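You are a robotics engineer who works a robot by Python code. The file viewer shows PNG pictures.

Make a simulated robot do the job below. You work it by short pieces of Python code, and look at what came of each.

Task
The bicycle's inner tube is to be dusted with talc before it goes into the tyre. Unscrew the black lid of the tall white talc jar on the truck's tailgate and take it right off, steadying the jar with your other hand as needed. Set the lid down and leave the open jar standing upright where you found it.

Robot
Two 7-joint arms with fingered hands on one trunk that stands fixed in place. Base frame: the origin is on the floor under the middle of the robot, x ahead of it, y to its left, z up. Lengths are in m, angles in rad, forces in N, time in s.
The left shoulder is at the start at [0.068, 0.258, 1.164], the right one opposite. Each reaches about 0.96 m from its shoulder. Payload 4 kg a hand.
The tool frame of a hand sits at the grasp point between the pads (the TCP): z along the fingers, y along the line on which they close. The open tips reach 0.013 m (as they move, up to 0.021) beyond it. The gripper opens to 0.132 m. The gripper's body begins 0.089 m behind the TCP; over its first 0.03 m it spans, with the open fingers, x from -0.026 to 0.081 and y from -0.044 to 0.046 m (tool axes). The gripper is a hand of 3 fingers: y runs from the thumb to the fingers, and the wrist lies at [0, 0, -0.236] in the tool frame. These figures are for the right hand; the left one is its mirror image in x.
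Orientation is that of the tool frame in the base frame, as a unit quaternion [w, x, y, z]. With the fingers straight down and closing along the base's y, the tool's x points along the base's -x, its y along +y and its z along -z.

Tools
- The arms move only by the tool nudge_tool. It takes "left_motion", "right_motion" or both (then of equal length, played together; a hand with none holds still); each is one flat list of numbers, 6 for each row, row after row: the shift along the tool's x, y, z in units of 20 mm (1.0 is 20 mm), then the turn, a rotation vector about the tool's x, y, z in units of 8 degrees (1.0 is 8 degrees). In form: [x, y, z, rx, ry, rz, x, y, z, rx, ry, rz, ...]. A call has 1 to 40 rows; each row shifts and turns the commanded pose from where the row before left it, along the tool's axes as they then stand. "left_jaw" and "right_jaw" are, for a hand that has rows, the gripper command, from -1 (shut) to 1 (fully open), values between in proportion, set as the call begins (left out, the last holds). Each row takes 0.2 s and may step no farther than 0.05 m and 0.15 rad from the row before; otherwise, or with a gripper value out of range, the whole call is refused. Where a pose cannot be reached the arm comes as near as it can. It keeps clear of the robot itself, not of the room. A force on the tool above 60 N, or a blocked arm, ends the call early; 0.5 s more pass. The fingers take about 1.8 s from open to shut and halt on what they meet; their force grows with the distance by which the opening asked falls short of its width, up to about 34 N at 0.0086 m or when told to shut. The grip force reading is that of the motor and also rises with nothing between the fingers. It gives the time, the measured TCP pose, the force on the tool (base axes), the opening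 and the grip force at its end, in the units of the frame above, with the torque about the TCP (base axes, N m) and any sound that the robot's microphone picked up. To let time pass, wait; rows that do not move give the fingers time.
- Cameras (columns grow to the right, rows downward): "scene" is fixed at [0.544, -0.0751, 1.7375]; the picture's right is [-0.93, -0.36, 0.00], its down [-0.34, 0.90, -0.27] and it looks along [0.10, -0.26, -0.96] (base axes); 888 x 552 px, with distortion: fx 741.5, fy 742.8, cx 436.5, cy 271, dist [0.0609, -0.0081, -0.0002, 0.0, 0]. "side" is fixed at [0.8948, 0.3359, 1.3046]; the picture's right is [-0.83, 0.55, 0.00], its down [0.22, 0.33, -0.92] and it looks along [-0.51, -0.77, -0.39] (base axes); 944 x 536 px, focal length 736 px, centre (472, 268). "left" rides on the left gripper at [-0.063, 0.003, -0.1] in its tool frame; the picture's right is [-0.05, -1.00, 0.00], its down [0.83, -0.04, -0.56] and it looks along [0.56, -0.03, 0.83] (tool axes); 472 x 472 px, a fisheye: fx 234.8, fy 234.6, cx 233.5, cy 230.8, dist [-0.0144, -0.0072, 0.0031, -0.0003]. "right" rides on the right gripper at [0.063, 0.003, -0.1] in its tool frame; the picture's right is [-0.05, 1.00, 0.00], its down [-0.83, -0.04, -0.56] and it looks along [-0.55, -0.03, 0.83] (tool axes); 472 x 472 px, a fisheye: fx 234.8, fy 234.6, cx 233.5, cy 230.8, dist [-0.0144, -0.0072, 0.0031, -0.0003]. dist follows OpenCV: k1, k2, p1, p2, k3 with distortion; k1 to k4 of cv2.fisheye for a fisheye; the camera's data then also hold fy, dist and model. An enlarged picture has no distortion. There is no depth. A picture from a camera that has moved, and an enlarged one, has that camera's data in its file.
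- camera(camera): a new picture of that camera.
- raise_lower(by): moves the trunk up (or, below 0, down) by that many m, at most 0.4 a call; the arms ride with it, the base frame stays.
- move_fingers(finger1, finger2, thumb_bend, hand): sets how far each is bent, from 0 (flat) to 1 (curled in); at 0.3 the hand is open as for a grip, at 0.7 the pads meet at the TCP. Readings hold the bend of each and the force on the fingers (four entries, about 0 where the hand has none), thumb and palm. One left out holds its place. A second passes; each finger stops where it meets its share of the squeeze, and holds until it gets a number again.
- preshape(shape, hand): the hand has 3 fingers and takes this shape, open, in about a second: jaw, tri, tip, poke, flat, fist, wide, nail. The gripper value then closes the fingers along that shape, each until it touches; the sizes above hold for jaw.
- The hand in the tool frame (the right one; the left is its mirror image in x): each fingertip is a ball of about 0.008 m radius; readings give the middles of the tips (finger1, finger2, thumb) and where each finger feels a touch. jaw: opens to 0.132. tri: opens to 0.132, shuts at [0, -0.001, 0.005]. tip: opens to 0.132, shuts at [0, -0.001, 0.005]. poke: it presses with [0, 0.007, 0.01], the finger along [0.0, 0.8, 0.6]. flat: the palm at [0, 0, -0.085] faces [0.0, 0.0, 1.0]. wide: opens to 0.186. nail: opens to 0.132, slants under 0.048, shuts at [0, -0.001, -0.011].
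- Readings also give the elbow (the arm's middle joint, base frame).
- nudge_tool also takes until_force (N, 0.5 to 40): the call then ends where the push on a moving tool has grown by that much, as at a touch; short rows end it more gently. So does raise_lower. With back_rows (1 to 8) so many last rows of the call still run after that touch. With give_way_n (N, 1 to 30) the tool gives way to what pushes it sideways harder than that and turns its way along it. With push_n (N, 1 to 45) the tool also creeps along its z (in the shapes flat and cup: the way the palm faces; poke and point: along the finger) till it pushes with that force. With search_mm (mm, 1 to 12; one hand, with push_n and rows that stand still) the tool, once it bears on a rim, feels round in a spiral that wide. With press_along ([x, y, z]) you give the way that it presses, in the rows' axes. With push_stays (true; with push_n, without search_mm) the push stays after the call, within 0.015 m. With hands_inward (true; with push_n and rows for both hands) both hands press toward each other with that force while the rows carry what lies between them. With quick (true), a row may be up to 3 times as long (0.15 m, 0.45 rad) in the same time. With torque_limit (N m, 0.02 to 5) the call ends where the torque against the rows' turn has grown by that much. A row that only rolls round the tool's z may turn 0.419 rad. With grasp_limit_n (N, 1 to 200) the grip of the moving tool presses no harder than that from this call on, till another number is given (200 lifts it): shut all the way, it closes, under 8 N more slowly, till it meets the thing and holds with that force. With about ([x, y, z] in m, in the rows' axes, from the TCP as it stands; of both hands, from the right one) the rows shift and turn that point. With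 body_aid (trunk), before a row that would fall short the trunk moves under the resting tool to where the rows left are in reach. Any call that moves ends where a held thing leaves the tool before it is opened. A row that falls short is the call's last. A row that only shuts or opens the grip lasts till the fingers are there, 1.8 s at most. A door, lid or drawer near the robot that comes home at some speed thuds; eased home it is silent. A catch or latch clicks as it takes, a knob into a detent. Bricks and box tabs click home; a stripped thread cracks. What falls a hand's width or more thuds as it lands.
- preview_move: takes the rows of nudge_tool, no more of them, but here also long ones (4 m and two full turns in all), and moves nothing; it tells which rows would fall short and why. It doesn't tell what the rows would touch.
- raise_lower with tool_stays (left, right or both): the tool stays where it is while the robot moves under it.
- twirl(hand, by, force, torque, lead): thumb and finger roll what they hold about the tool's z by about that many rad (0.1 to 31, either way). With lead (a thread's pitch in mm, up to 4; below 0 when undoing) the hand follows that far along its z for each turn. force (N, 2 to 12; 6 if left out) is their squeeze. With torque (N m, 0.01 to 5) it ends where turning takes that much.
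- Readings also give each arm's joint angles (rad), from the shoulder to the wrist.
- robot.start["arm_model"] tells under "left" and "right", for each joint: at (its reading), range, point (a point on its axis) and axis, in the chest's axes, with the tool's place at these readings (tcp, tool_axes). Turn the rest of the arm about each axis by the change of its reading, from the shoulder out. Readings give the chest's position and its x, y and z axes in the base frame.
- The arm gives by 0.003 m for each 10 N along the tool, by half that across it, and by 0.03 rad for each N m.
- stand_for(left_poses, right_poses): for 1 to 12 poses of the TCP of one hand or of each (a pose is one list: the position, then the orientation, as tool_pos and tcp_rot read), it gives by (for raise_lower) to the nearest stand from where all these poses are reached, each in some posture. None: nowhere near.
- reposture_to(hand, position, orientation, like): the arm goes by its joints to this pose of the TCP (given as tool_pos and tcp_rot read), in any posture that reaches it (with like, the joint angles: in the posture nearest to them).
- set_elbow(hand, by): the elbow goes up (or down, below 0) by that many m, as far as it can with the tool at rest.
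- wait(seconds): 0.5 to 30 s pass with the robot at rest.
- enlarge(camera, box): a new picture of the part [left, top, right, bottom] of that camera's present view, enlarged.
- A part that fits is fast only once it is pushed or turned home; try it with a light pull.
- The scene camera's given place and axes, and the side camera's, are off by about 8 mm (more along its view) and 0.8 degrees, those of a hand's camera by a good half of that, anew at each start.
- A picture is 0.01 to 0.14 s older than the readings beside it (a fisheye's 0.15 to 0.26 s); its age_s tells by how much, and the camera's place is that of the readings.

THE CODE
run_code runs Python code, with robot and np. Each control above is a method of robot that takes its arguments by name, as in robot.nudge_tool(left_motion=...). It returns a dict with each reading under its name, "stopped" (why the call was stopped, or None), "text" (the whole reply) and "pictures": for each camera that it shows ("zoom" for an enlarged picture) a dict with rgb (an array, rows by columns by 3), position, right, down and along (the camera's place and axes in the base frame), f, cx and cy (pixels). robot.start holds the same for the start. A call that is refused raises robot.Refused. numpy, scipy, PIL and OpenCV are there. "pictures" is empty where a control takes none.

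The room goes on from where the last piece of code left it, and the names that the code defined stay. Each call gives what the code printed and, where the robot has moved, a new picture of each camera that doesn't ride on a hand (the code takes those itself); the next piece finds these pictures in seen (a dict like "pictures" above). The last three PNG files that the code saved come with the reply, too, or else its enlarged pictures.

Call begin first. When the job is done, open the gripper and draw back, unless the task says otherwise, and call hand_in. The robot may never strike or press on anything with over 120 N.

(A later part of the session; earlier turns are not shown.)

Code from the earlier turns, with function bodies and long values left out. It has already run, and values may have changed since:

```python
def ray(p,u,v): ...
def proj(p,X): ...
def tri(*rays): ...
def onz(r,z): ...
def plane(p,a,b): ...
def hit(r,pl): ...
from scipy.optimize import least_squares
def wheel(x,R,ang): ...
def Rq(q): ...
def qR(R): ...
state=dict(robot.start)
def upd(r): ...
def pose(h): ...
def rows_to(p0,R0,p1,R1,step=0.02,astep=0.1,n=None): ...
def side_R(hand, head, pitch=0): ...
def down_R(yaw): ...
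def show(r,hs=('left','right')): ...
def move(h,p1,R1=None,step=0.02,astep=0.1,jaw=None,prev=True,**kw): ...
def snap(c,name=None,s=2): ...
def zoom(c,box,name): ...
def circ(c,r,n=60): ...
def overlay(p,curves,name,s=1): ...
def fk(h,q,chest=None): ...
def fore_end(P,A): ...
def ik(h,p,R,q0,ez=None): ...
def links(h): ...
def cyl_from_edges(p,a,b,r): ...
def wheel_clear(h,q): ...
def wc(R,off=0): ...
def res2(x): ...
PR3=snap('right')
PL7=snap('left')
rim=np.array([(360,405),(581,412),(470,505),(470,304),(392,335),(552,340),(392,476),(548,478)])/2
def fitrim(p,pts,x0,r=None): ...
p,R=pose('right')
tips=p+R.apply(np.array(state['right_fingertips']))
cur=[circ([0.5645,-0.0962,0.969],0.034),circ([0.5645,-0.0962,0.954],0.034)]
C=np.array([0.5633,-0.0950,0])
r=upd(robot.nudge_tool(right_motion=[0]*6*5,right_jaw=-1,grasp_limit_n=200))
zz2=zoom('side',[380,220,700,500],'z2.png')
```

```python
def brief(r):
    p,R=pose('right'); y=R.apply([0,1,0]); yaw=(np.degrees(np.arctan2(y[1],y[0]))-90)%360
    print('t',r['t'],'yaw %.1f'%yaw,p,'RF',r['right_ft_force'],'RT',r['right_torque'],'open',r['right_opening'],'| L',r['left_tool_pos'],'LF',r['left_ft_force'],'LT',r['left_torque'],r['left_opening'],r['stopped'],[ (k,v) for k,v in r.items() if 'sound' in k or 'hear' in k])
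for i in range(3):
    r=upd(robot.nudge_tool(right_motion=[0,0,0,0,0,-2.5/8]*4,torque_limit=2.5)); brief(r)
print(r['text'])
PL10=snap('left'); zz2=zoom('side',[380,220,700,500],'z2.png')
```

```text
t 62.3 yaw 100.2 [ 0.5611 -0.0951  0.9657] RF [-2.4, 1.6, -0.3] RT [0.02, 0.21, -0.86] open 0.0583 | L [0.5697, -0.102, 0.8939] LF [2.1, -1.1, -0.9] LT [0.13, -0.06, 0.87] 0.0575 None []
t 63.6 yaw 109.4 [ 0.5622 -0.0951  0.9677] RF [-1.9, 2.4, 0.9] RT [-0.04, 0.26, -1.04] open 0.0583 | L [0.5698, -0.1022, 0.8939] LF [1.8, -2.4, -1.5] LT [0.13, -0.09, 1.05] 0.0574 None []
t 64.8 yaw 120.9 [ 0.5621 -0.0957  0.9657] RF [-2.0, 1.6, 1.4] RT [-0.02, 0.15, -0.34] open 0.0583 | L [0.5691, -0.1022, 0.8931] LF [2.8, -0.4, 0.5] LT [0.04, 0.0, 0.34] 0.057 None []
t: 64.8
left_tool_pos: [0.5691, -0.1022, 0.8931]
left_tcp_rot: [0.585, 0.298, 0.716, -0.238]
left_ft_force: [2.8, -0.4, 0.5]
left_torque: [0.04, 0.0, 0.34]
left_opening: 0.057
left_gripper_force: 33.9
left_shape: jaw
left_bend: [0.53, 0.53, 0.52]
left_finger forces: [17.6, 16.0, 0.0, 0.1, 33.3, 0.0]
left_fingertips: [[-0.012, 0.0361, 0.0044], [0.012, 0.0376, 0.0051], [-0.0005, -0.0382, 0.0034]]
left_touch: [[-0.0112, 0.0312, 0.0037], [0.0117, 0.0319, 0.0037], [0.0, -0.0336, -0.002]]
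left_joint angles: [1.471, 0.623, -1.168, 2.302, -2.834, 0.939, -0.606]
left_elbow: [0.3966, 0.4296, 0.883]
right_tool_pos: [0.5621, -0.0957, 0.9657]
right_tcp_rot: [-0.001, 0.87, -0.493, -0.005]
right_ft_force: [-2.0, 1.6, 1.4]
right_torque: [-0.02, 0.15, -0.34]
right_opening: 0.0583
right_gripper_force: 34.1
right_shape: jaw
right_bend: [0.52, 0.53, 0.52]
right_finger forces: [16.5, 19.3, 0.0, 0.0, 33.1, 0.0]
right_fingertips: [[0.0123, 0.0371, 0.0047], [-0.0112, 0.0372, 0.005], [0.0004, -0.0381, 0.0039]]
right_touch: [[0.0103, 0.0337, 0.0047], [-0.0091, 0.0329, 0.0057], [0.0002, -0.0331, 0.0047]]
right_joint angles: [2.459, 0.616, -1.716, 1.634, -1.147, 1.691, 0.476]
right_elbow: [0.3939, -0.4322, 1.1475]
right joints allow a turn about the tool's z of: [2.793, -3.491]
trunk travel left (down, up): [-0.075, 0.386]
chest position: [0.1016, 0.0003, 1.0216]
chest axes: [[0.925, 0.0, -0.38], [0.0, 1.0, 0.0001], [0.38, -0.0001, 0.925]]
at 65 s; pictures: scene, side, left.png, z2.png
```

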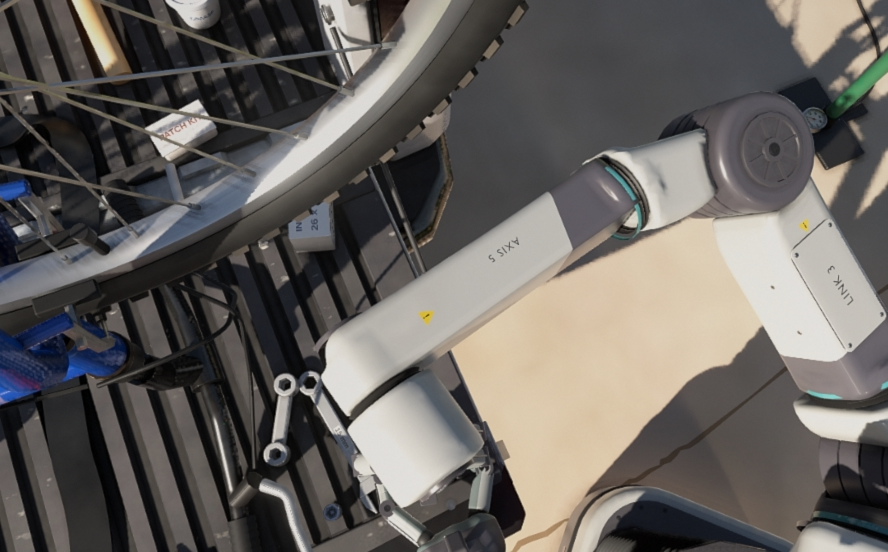

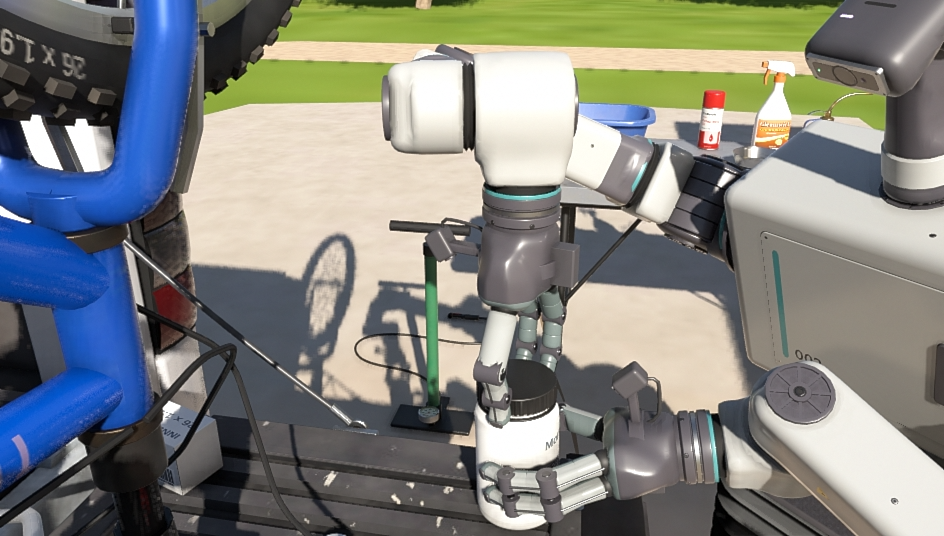

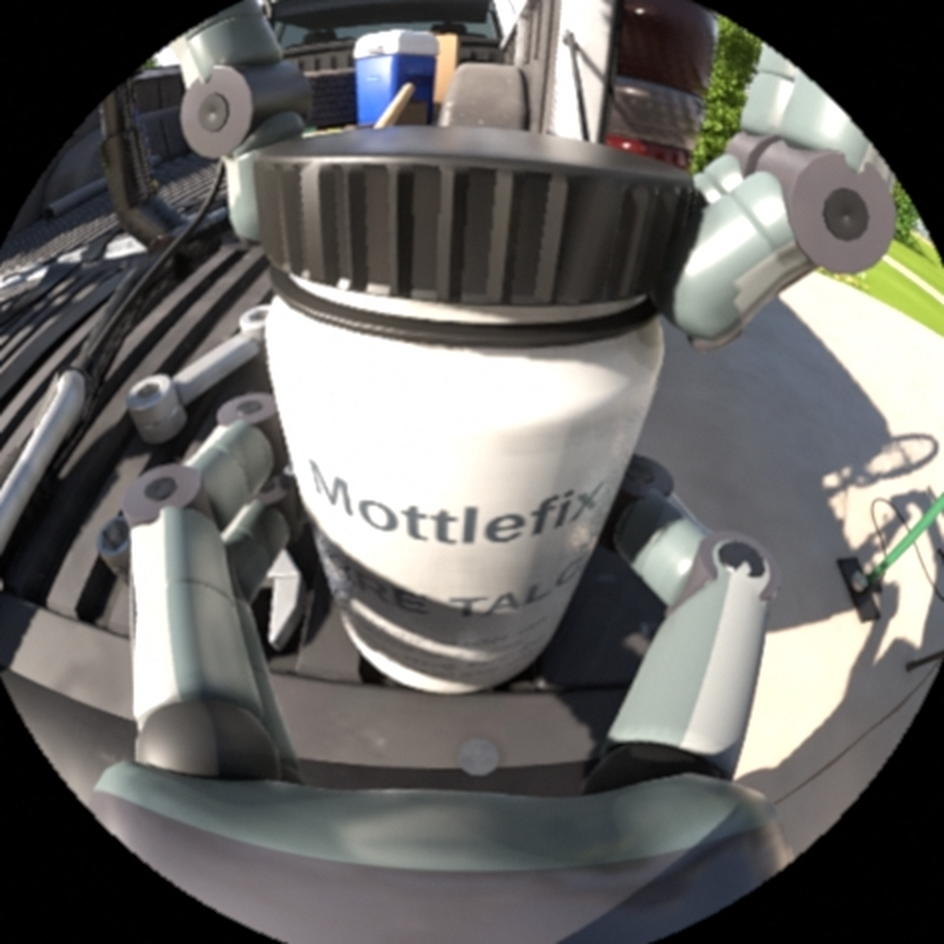

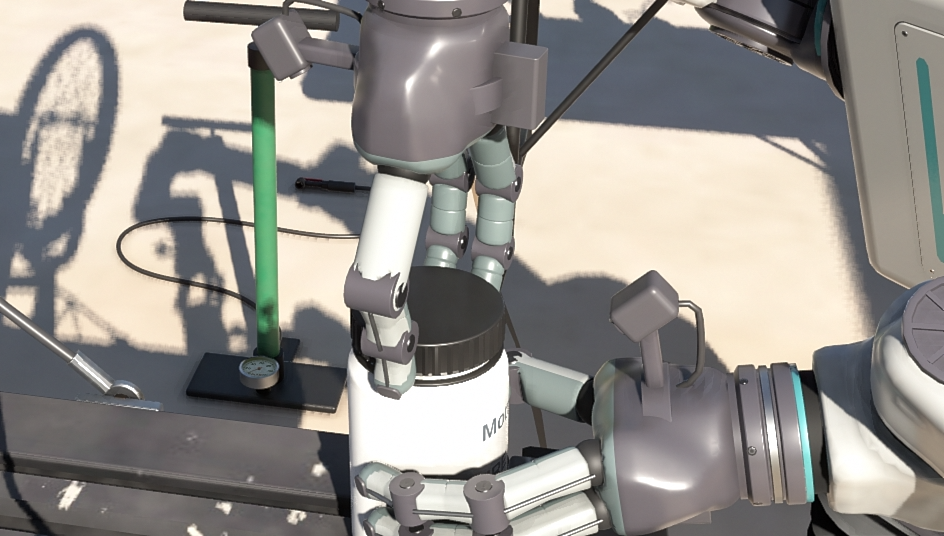

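```python
for i in range(2):
    r=upd(robot.nudge_tool(right_motion=[0,0,-0.00005/0.02,0,0,-5/8]*6,torque_limit=1.5)); brief(r)
PL11=snap('left'); zz2=zoom('side',[380,220,700,500],'z2.png')
```

```text
t 66.4 yaw 151.6 [ 0.5622 -0.0961  0.9664] RF [-2.3, 0.0, -0.7] RT [0.03, 0.02, -0.11] open 0.0583 | L [0.5686, -0.1022, 0.893] LF [1.7, -0.7, 2.5] LT [-0.04, 0.12, 0.01] 0.0568 None []
t 67.9 yaw 181.8 [ 0.5622 -0.0963  0.9666] RF [-4.1, 1.7, -1.5] RT [0.16, 0.01, -0.09] open 0.0583 | L [0.569, -0.1023, 0.893] LF [2.2, -1.9, 2.6] LT [-0.13, 0.19, 0.05] 0.0569 None []
at 68 s; pictures: scene, side, left.png, z2.png
```

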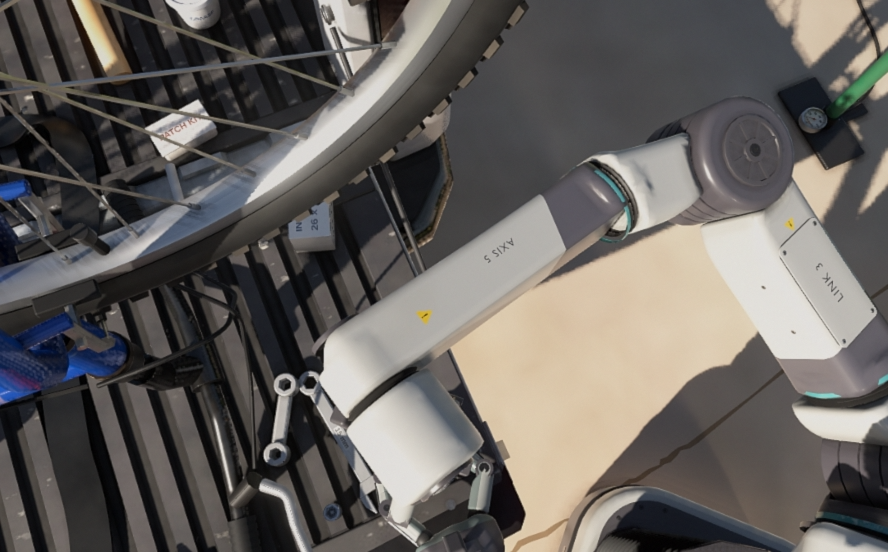

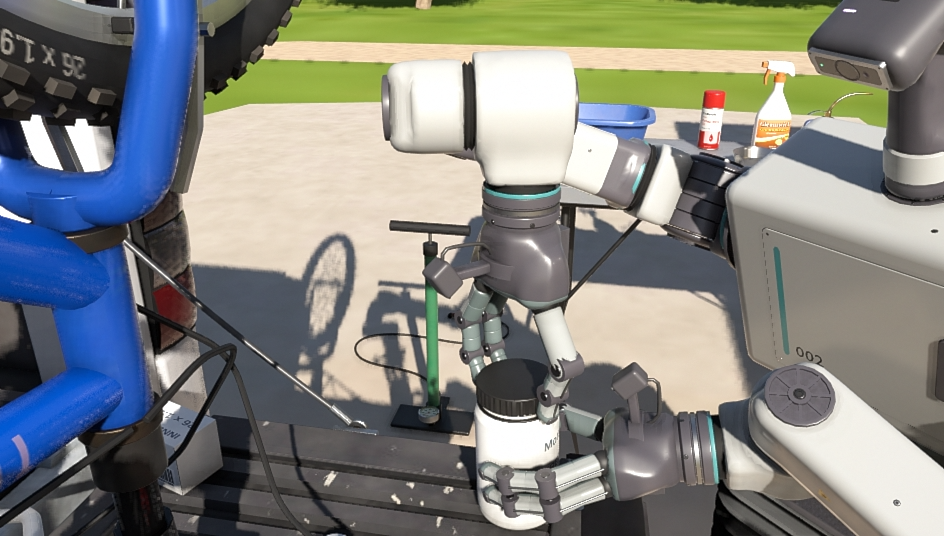

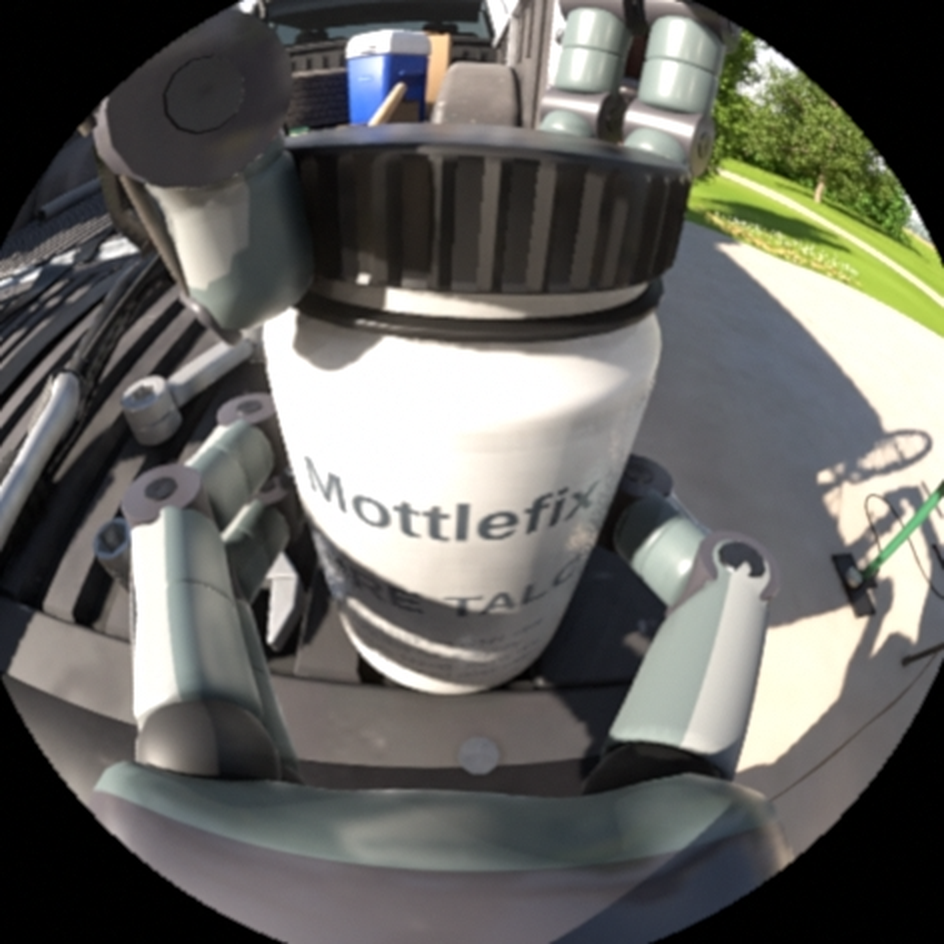

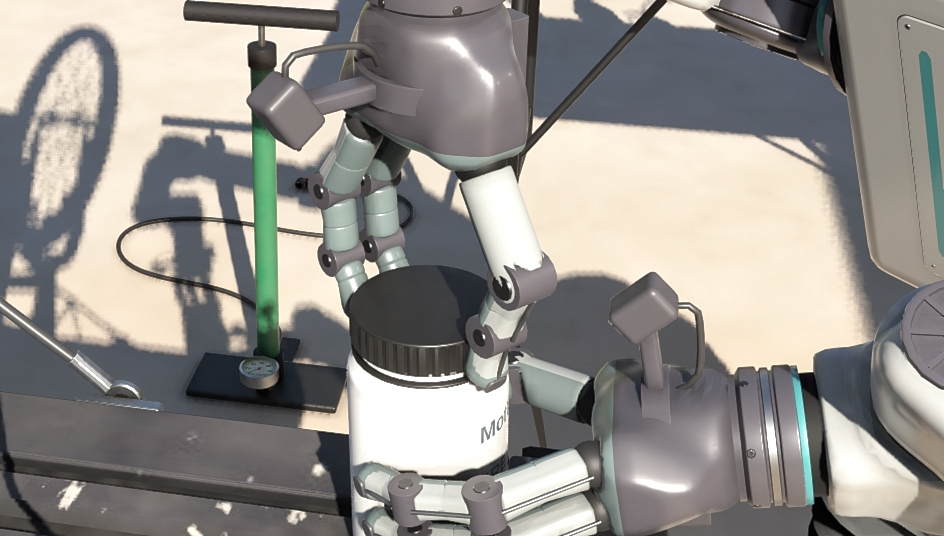

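```python
def hold(h,n=3,**kw):
    return upd(robot.nudge_tool(**{h+'_motion':[0]*6*n},**kw))
total=85
def stroke(zg):
    global total
    r=hold('right',3,right_jaw=0.3)
    p,R=pose('right')
    r=move('right',C+[0,0,zg],down_R(92),astep=0.13,prev=False)
    r=hold('right',6,right_jaw=-1,grasp_limit_n=16); brief(r)
    r=upd(robot.nudge_tool(right_motion=[0,0,-0.00005/0.02,0,0,-6/8]*15,torque_limit=0.8)); total+=90; brief(r)
    return r
def pulltest(d=0.002):
    r=upd(robot.nudge_tool(right_motion=[0,0,-d/4/0.02,0,0,0]*4+[0]*18)); brief(r)
    print('mean',r['right_mean force'],r['left_mean force']); return r
C=np.array([0.5628,-0.0958,0])
r=stroke(0.968)
r=pulltest()
PL12=snap('left'); zz2=zoom('side',[380,220,700,500],'z2.png')
```

```text
right at [ 0.5643 -0.0942  0.9686] err [0.0015 0.0016 0.0006] ang 0.0095 F [-1.1, 0.7, 0.0] stop None elbow [0.3849, -0.425, 1.1562] q [2.487, 0.613, -1.754, 1.635, -1.136, 1.665, 0.965]
t 75.5 yaw 92.3 [ 0.5643 -0.0957  0.9691] RF [-0.7, 0.5, -0.6] RT [0.0, 0.03, 0.06] open 0.0599 | L [0.5684, -0.1023, 0.8922] LF [0.3, -0.2, 0.2] LT [-0.06, -0.01, -0.02] 0.0569 None []
t 78.9 yaw 181.9 [ 0.5621 -0.0944  0.9695] RF [-1.8, 2.5, 0.4] RT [0.29, 0.04, -0.09] open 0.0597 | L [0.57, -0.1028, 0.8936] LF [1.8, -1.7, 0.8] LT [-0.08, 0.1, 0.1] 0.0568 None []
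t 80.8 yaw 182.1 [ 0.5624 -0.0936  0.9708] RF [-2.8, 1.6, -3.8] RT [0.26, 0.06, -0.1] open 0.0597 | L [0.5703, -0.1026, 0.894] LF [2.5, -1.9, 1.3] LT [-0.19, 0.15, 0.06] 0.0568 None []
mean [-2.15, 2.0, -3.0] [1.88, -1.61, 1.42]
at 81 s; pictures: scene, side, left.png, z2.png
```

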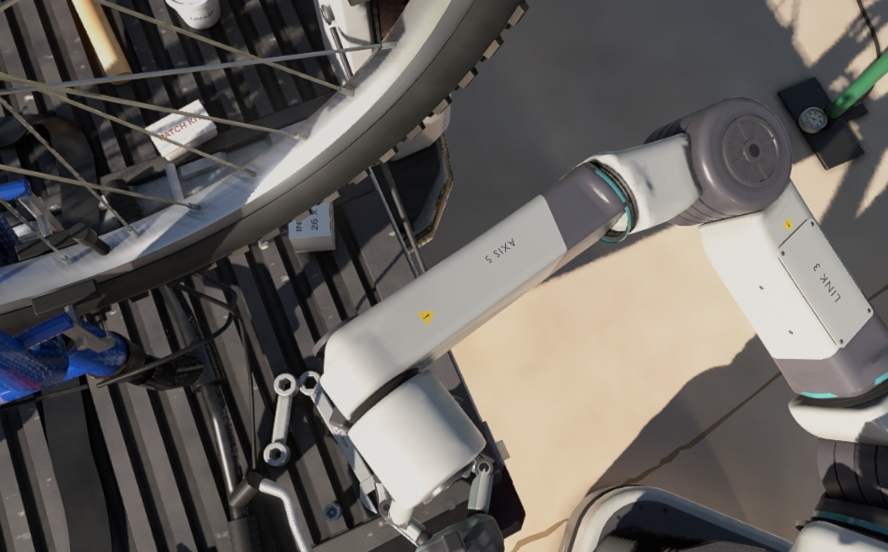

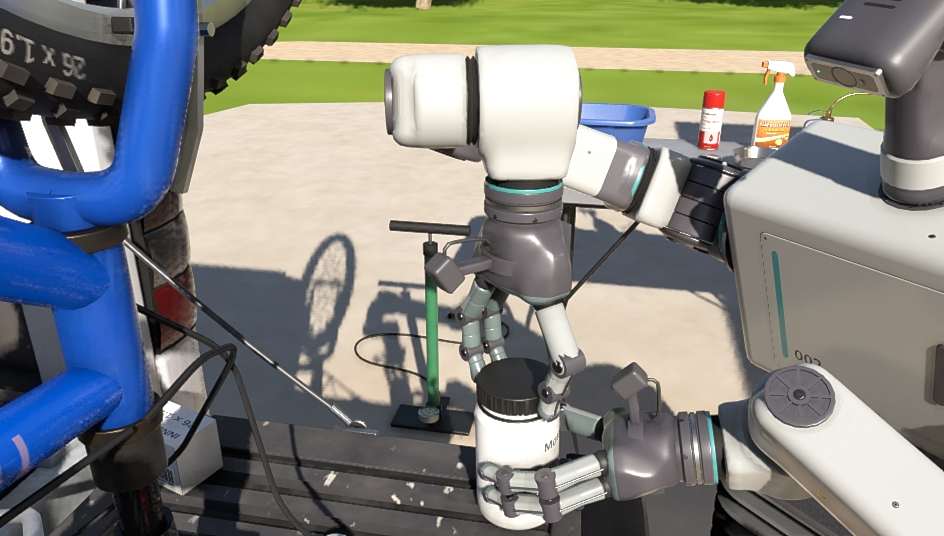

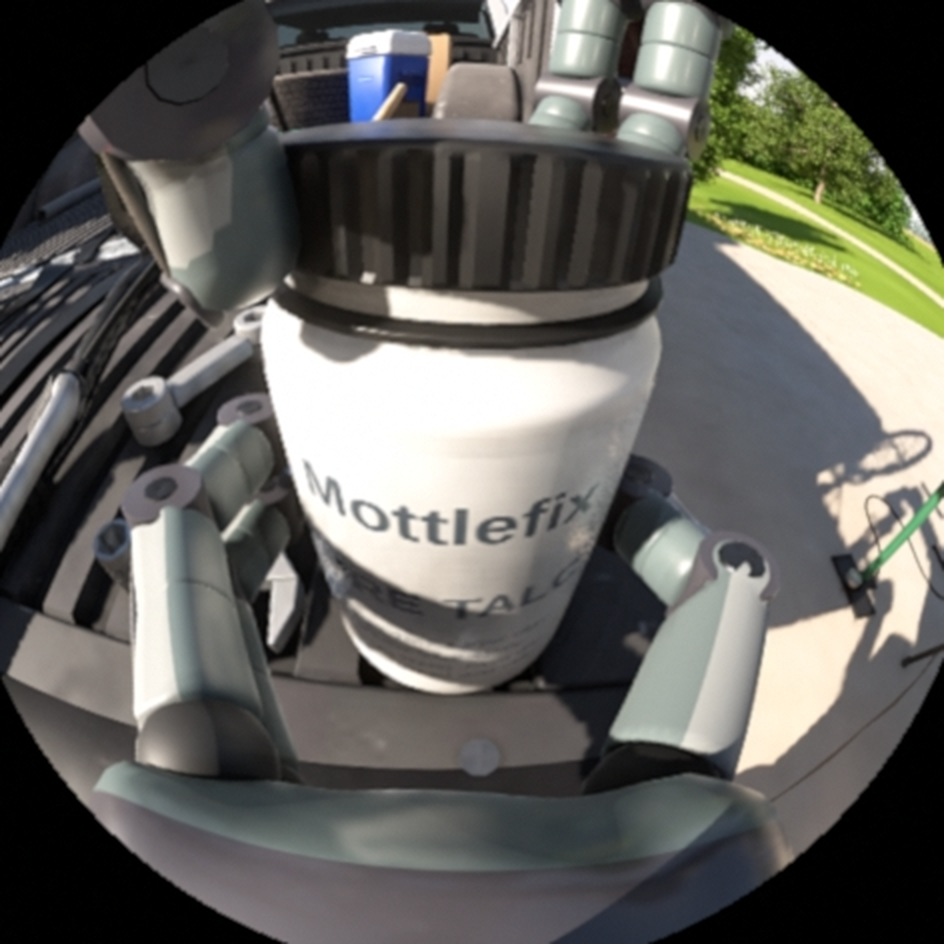

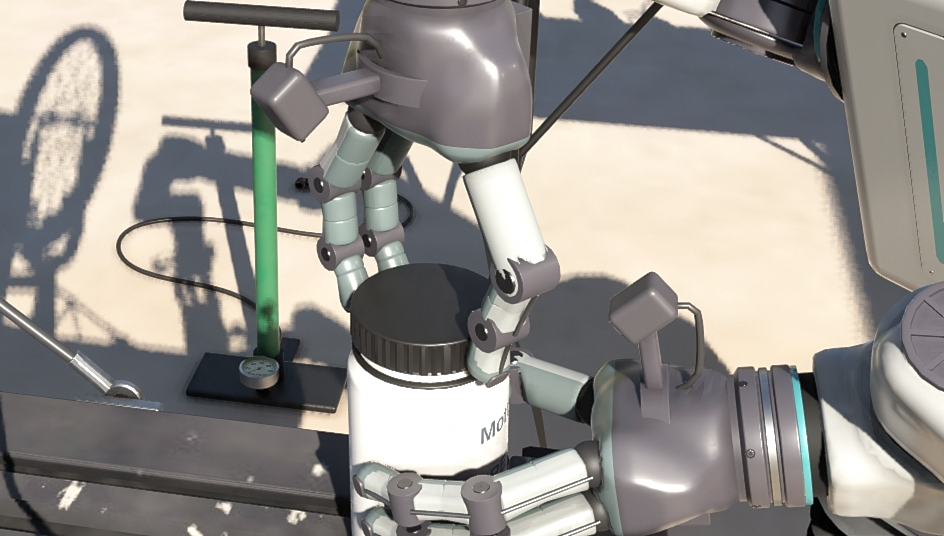

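```python
C=np.array([0.5630,-0.0962,0])
for k in range(2):
    r=stroke(0.9682+0.0008*k)
    r=pulltest(0.0025)
    print('total',total)
    if r['right_mean force'][2]>-1.5: print('maybe free'); break
PL12=snap('left'); zz2=zoom('side',[380,220,700,500],'z2.png')
```

```text
right at [ 0.5613 -0.0984  0.9708] err [-0.0017 -0.0022  0.0026] ang 0.0162 F [-0.4, 0.3, 0.3] stop None elbow [0.3864, -0.4256, 1.1558] q [2.491, 0.607, -1.747, 1.632, -1.141, 1.686, 0.976]
t 88.9 yaw 92.1 [ 0.5613 -0.0988  0.9703] RF [-1.3, -0.3, 0.9] RT [-0.01, -0.01, 0.01] open 0.059 | L [0.5689, -0.1021, 0.8929] LF [0.5, 0.0, 0.2] LT [-0.09, 0.05, -0.04] 0.0567 None []
t 92.3 yaw 181.9 [ 0.5617 -0.0957  0.9715] RF [1.0, 4.7, 0.0] RT [0.32, -0.04, -0.05] open 0.0587 | L [0.568, -0.1038, 0.893] LF [-1.1, -4.9, -0.9] LT [0.07, -0.11, 0.14] 0.0568 None []
t 93.7 yaw 182.1 [ 0.5622 -0.0953  0.9737] RF [1.5, 4.9, -3.1] RT [0.31, 0.0, -0.12] open 0.0587 | L [0.5682, -0.1038, 0.8939] LF [-1.2, -4.7, 1.9] LT [0.05, -0.07, 0.14] 0.0568 None []
mean [1.08, 4.51, -3.65] [-1.39, -4.92, 1.67]
total 265
right at [ 0.5619 -0.0984  0.9722] err [-0.0011 -0.0022  0.0032] ang 0.0211 F [-1.2, 0.1, 0.1] stop None elbow [0.3928, -0.4267, 1.1534] q [2.487, 0.607, -1.73, 1.632, -1.148, 1.705, 0.986]
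t 102.8 yaw 91.8 [ 0.5618 -0.0986  0.9718] RF [-0.8, -1.0, -0.7] RT [-0.01, 0.02, -0.04] open 0.0592 | L [0.569, -0.1021, 0.8927] LF [2.1, 0.4, -1.0] LT [-0.09, 0.04, 0.01] 0.0566 None []
t 106.3 yaw 181.7 [ 0.5637 -0.0976  0.9731] RF [2.9, 3.5, 1.2] RT [0.0, -0.03, -0.02] open 0.0594 | L [0.5669, -0.1042, 0.8935] LF [-2.4, -4.4, -0.1] LT [0.22, -0.24, 0.07] 0.0566 None []
t 107.7 yaw 181.7 [ 0.5633 -0.0982  0.9735] RF [2.2, 3.8, -2.0] RT [0.04, -0.01, 0.0] open 0.0594 | L [0.5671, -0.104, 0.8935] LF [-2.5, -2.8, -0.9] LT [0.27, -0.19, 0.08] 0.0566 None []
mean [2.34, 3.35, -0.96] [-2.28, -3.77, -0.45]
total 355
maybe free
at 108 s; pictures: scene, side, left.png, z2.png
```

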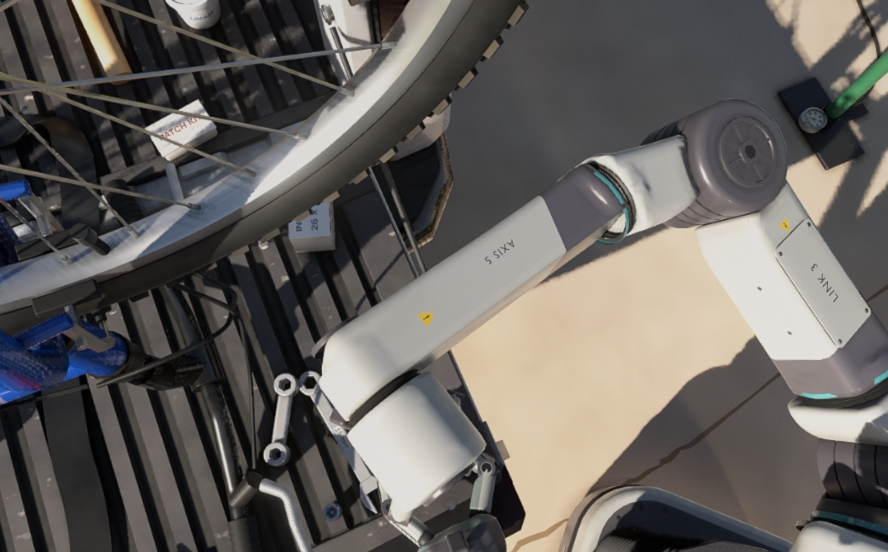

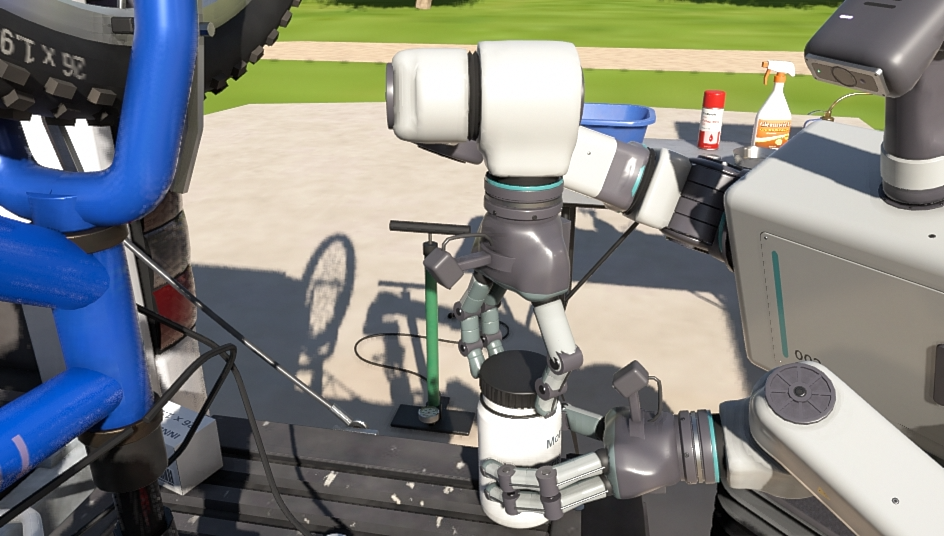

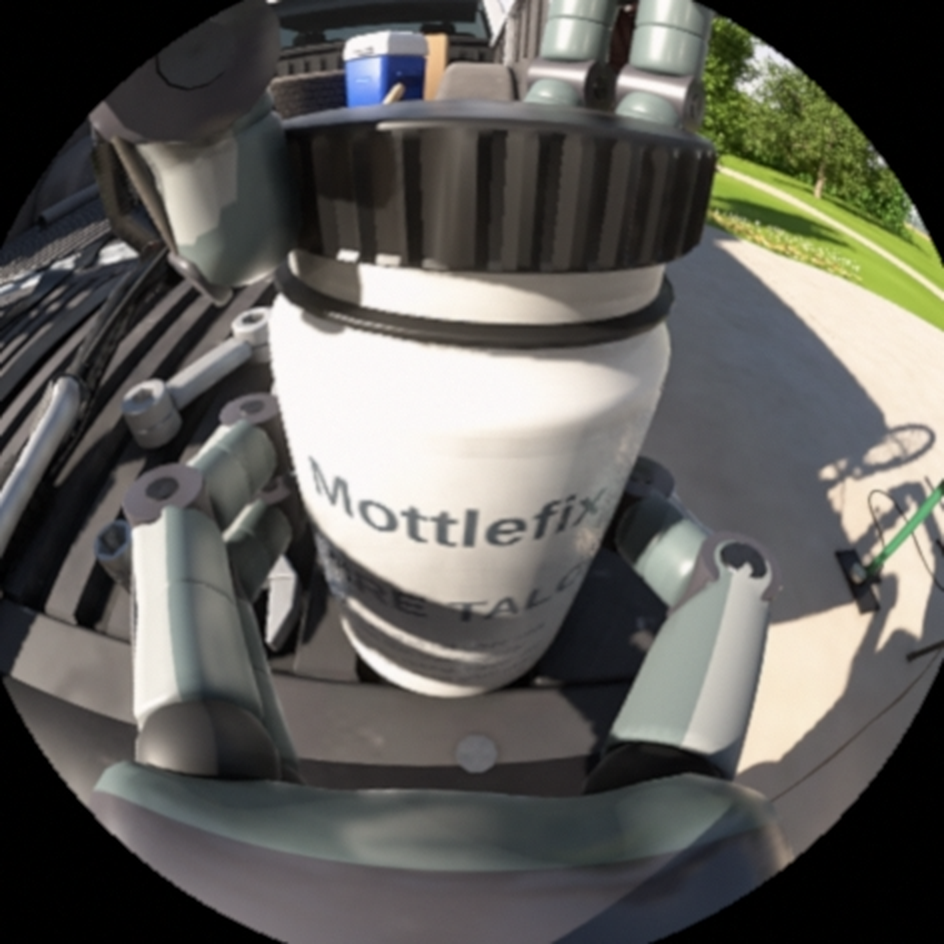

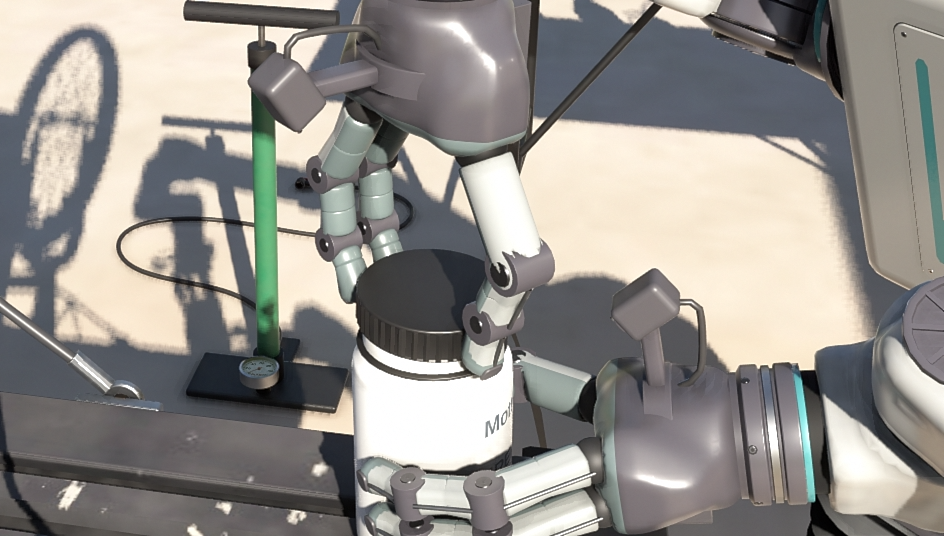

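```python
def shift(h,d,n=3,tail=3,**kw):
    p,R=pose(h); v=R.inv().apply(np.array(d,float))/n/0.02
    return upd(robot.nudge_tool(**{h+'_motion':[float(v[0]),float(v[1]),float(v[2]),0,0,0]*n+[0]*6*tail},**kw))
r=shift('right',[0.0012,0.0018,0]); brief(r); print(r['right_mean force'],r['left_mean force'])
r=pulltest(0.002)
if r['right_mean force'][2]>-2.5: r=pulltest(0.002)
PL13=snap('left'); zz2=zoom('side',[380,220,700,500],'z2.png')
```

```text
t 109.0 yaw 181.6 [ 0.5635 -0.0959  0.973 ] RF [2.2, 2.3, -0.7] RT [0.0, 0.0, 0.03] open 0.0594 | L [0.569, -0.1024, 0.8933] LF [-1.4, -1.7, -0.9] LT [0.18, -0.11, 0.04] 0.0566 None []
[1.29, 1.71, -0.82] [-1.39, -2.1, -1.05]
t 110.5 yaw 181.6 [ 0.5633 -0.0957  0.976 ] RF [1.8, 2.3, -1.3] RT [0.01, -0.02, 0.0] open 0.0594 | L [0.569, -0.1023, 0.8933] LF [-1.6, -2.7, -1.2] LT [0.12, -0.15, 0.01] 0.0566 None []
mean [1.5, 1.7, -1.17] [-1.52, -1.82, -0.86]
t 112.2 yaw 181.6 [ 0.5638 -0.0966  0.978 ] RF [1.2, 2.5, -1.5] RT [-0.02, -0.03, 0.03] open 0.0594 | L [0.569, -0.1023, 0.8933] LF [-1.0, -1.5, -0.5] LT [0.18, -0.13, -0.02] 0.0566 None []
mean [1.71, 1.92, -0.83] [-1.81, -2.28, -0.66]
at 112 s; pictures: scene, side, left.png, z2.png
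```

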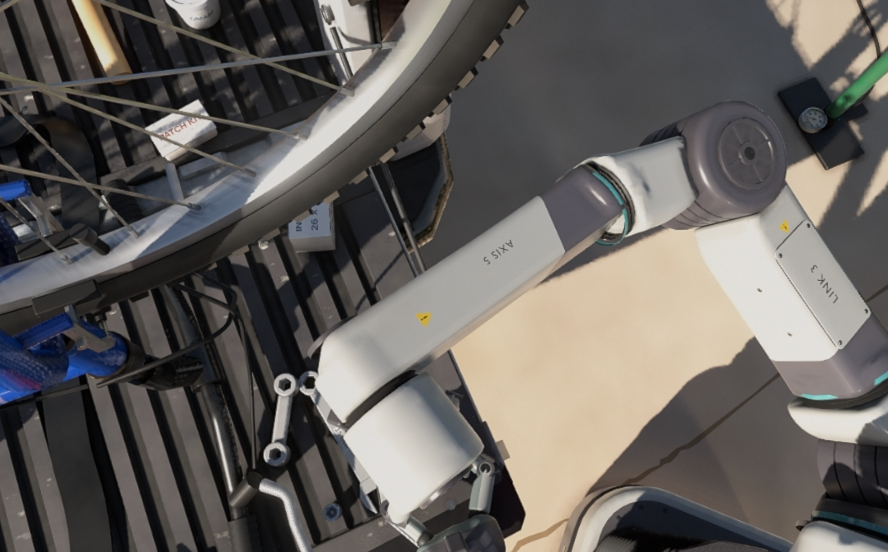

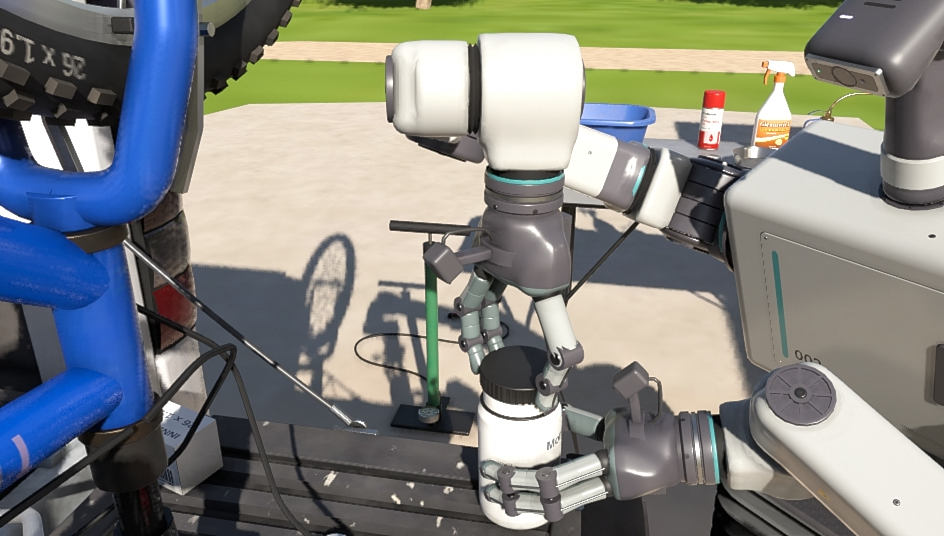

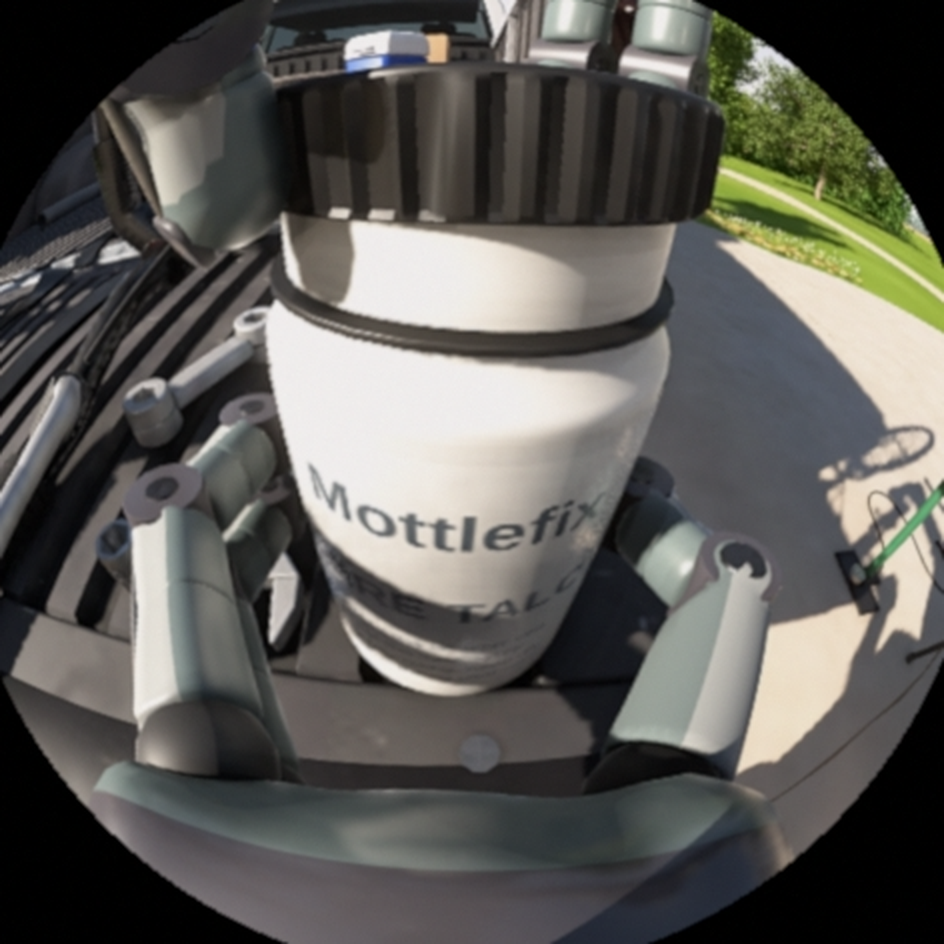

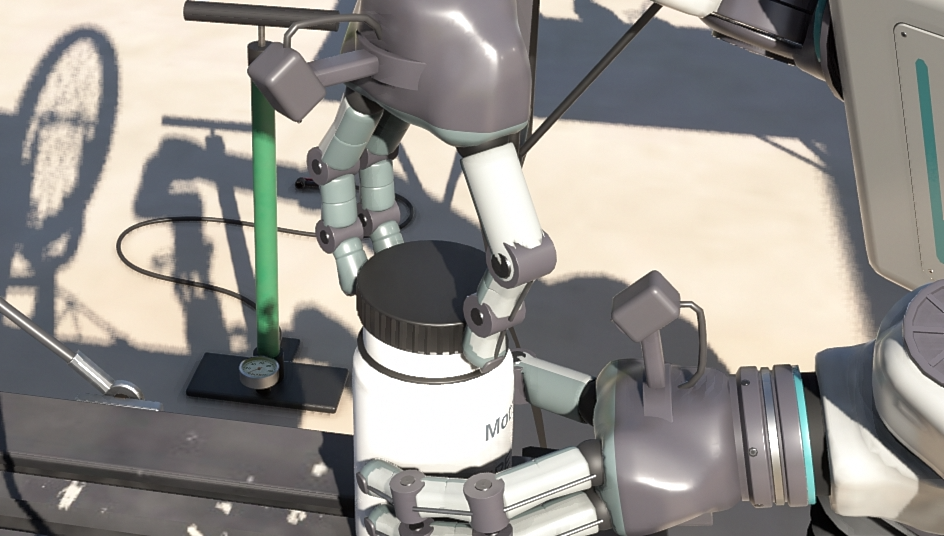

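```python
r=shift('right',[0.001,0.0012,0.001]); brief(r)
r=shift('right',[0,0,0.017],n=10,tail=0,until_force=4); brief(r); print(wheel_clear('right',state['right_joint angles']))
show(r,['right'])
PL14=snap('left'); PR6=snap('right'); zz2=zoom('side',[380,220,700,500],'z2.png')
```

```text
t 113.5 yaw 181.6 [ 0.5632 -0.0959  0.9791] RF [0.8, 1.1, -0.4] RT [-0.01, 0.05, -0.03] open 0.0594 | L [0.5692, -0.1021, 0.8932] LF [-0.9, -0.2, -1.3] LT [0.13, -0.07, 0.0] 0.0566 None []
t 115.9 yaw 181.6 [ 0.5654 -0.0956  0.9952] RF [-1.1, -0.3, -0.3] RT [0.0, 0.03, -0.01] open 0.0593 | L [0.5693, -0.102, 0.8931] LF [0.3, -0.2, -1.4] LT [-0.04, -0.03, 0.0] 0.0564 None []
0.032
t 115.9 stopped None
right {'tool_pos': [0.5654, -0.0956, 0.9952], 'tcp_rot': [0.007, 1.0, 0.014, 0.003], 'ft_force': [-1.1, -0.3, -0.3], 'torque': [0.0, 0.03, -0.01], 'opening': 0.0593, 'gripper_force': 15.6, 'shape': 'jaw', 'bend': [0.53, 0.51, 0.52], 'finger forces': [8.0, 7.9, 0.0, 0.0, 14.8, 0.1], 'fingertips': [[0.0118, 0.0368, 0.0052], [-0.0114, 0.0387, 0.0047], [0.0001, -0.0399, 0.0038]], 'touch': [[0.0082, 0.031, 0.0049], [-0.01, 0.034, 0.0043], [-0.0021, -0.033, 0.0033]], 'joint angles': [2.389, 0.581, -1.553, 1.571, -1.216, 1.829, -0.564], 'elbow': [0.4053, -0.4183, 1.1348]}
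at 116 s; pictures: scene, side, left.png, right.png, z2.png
```

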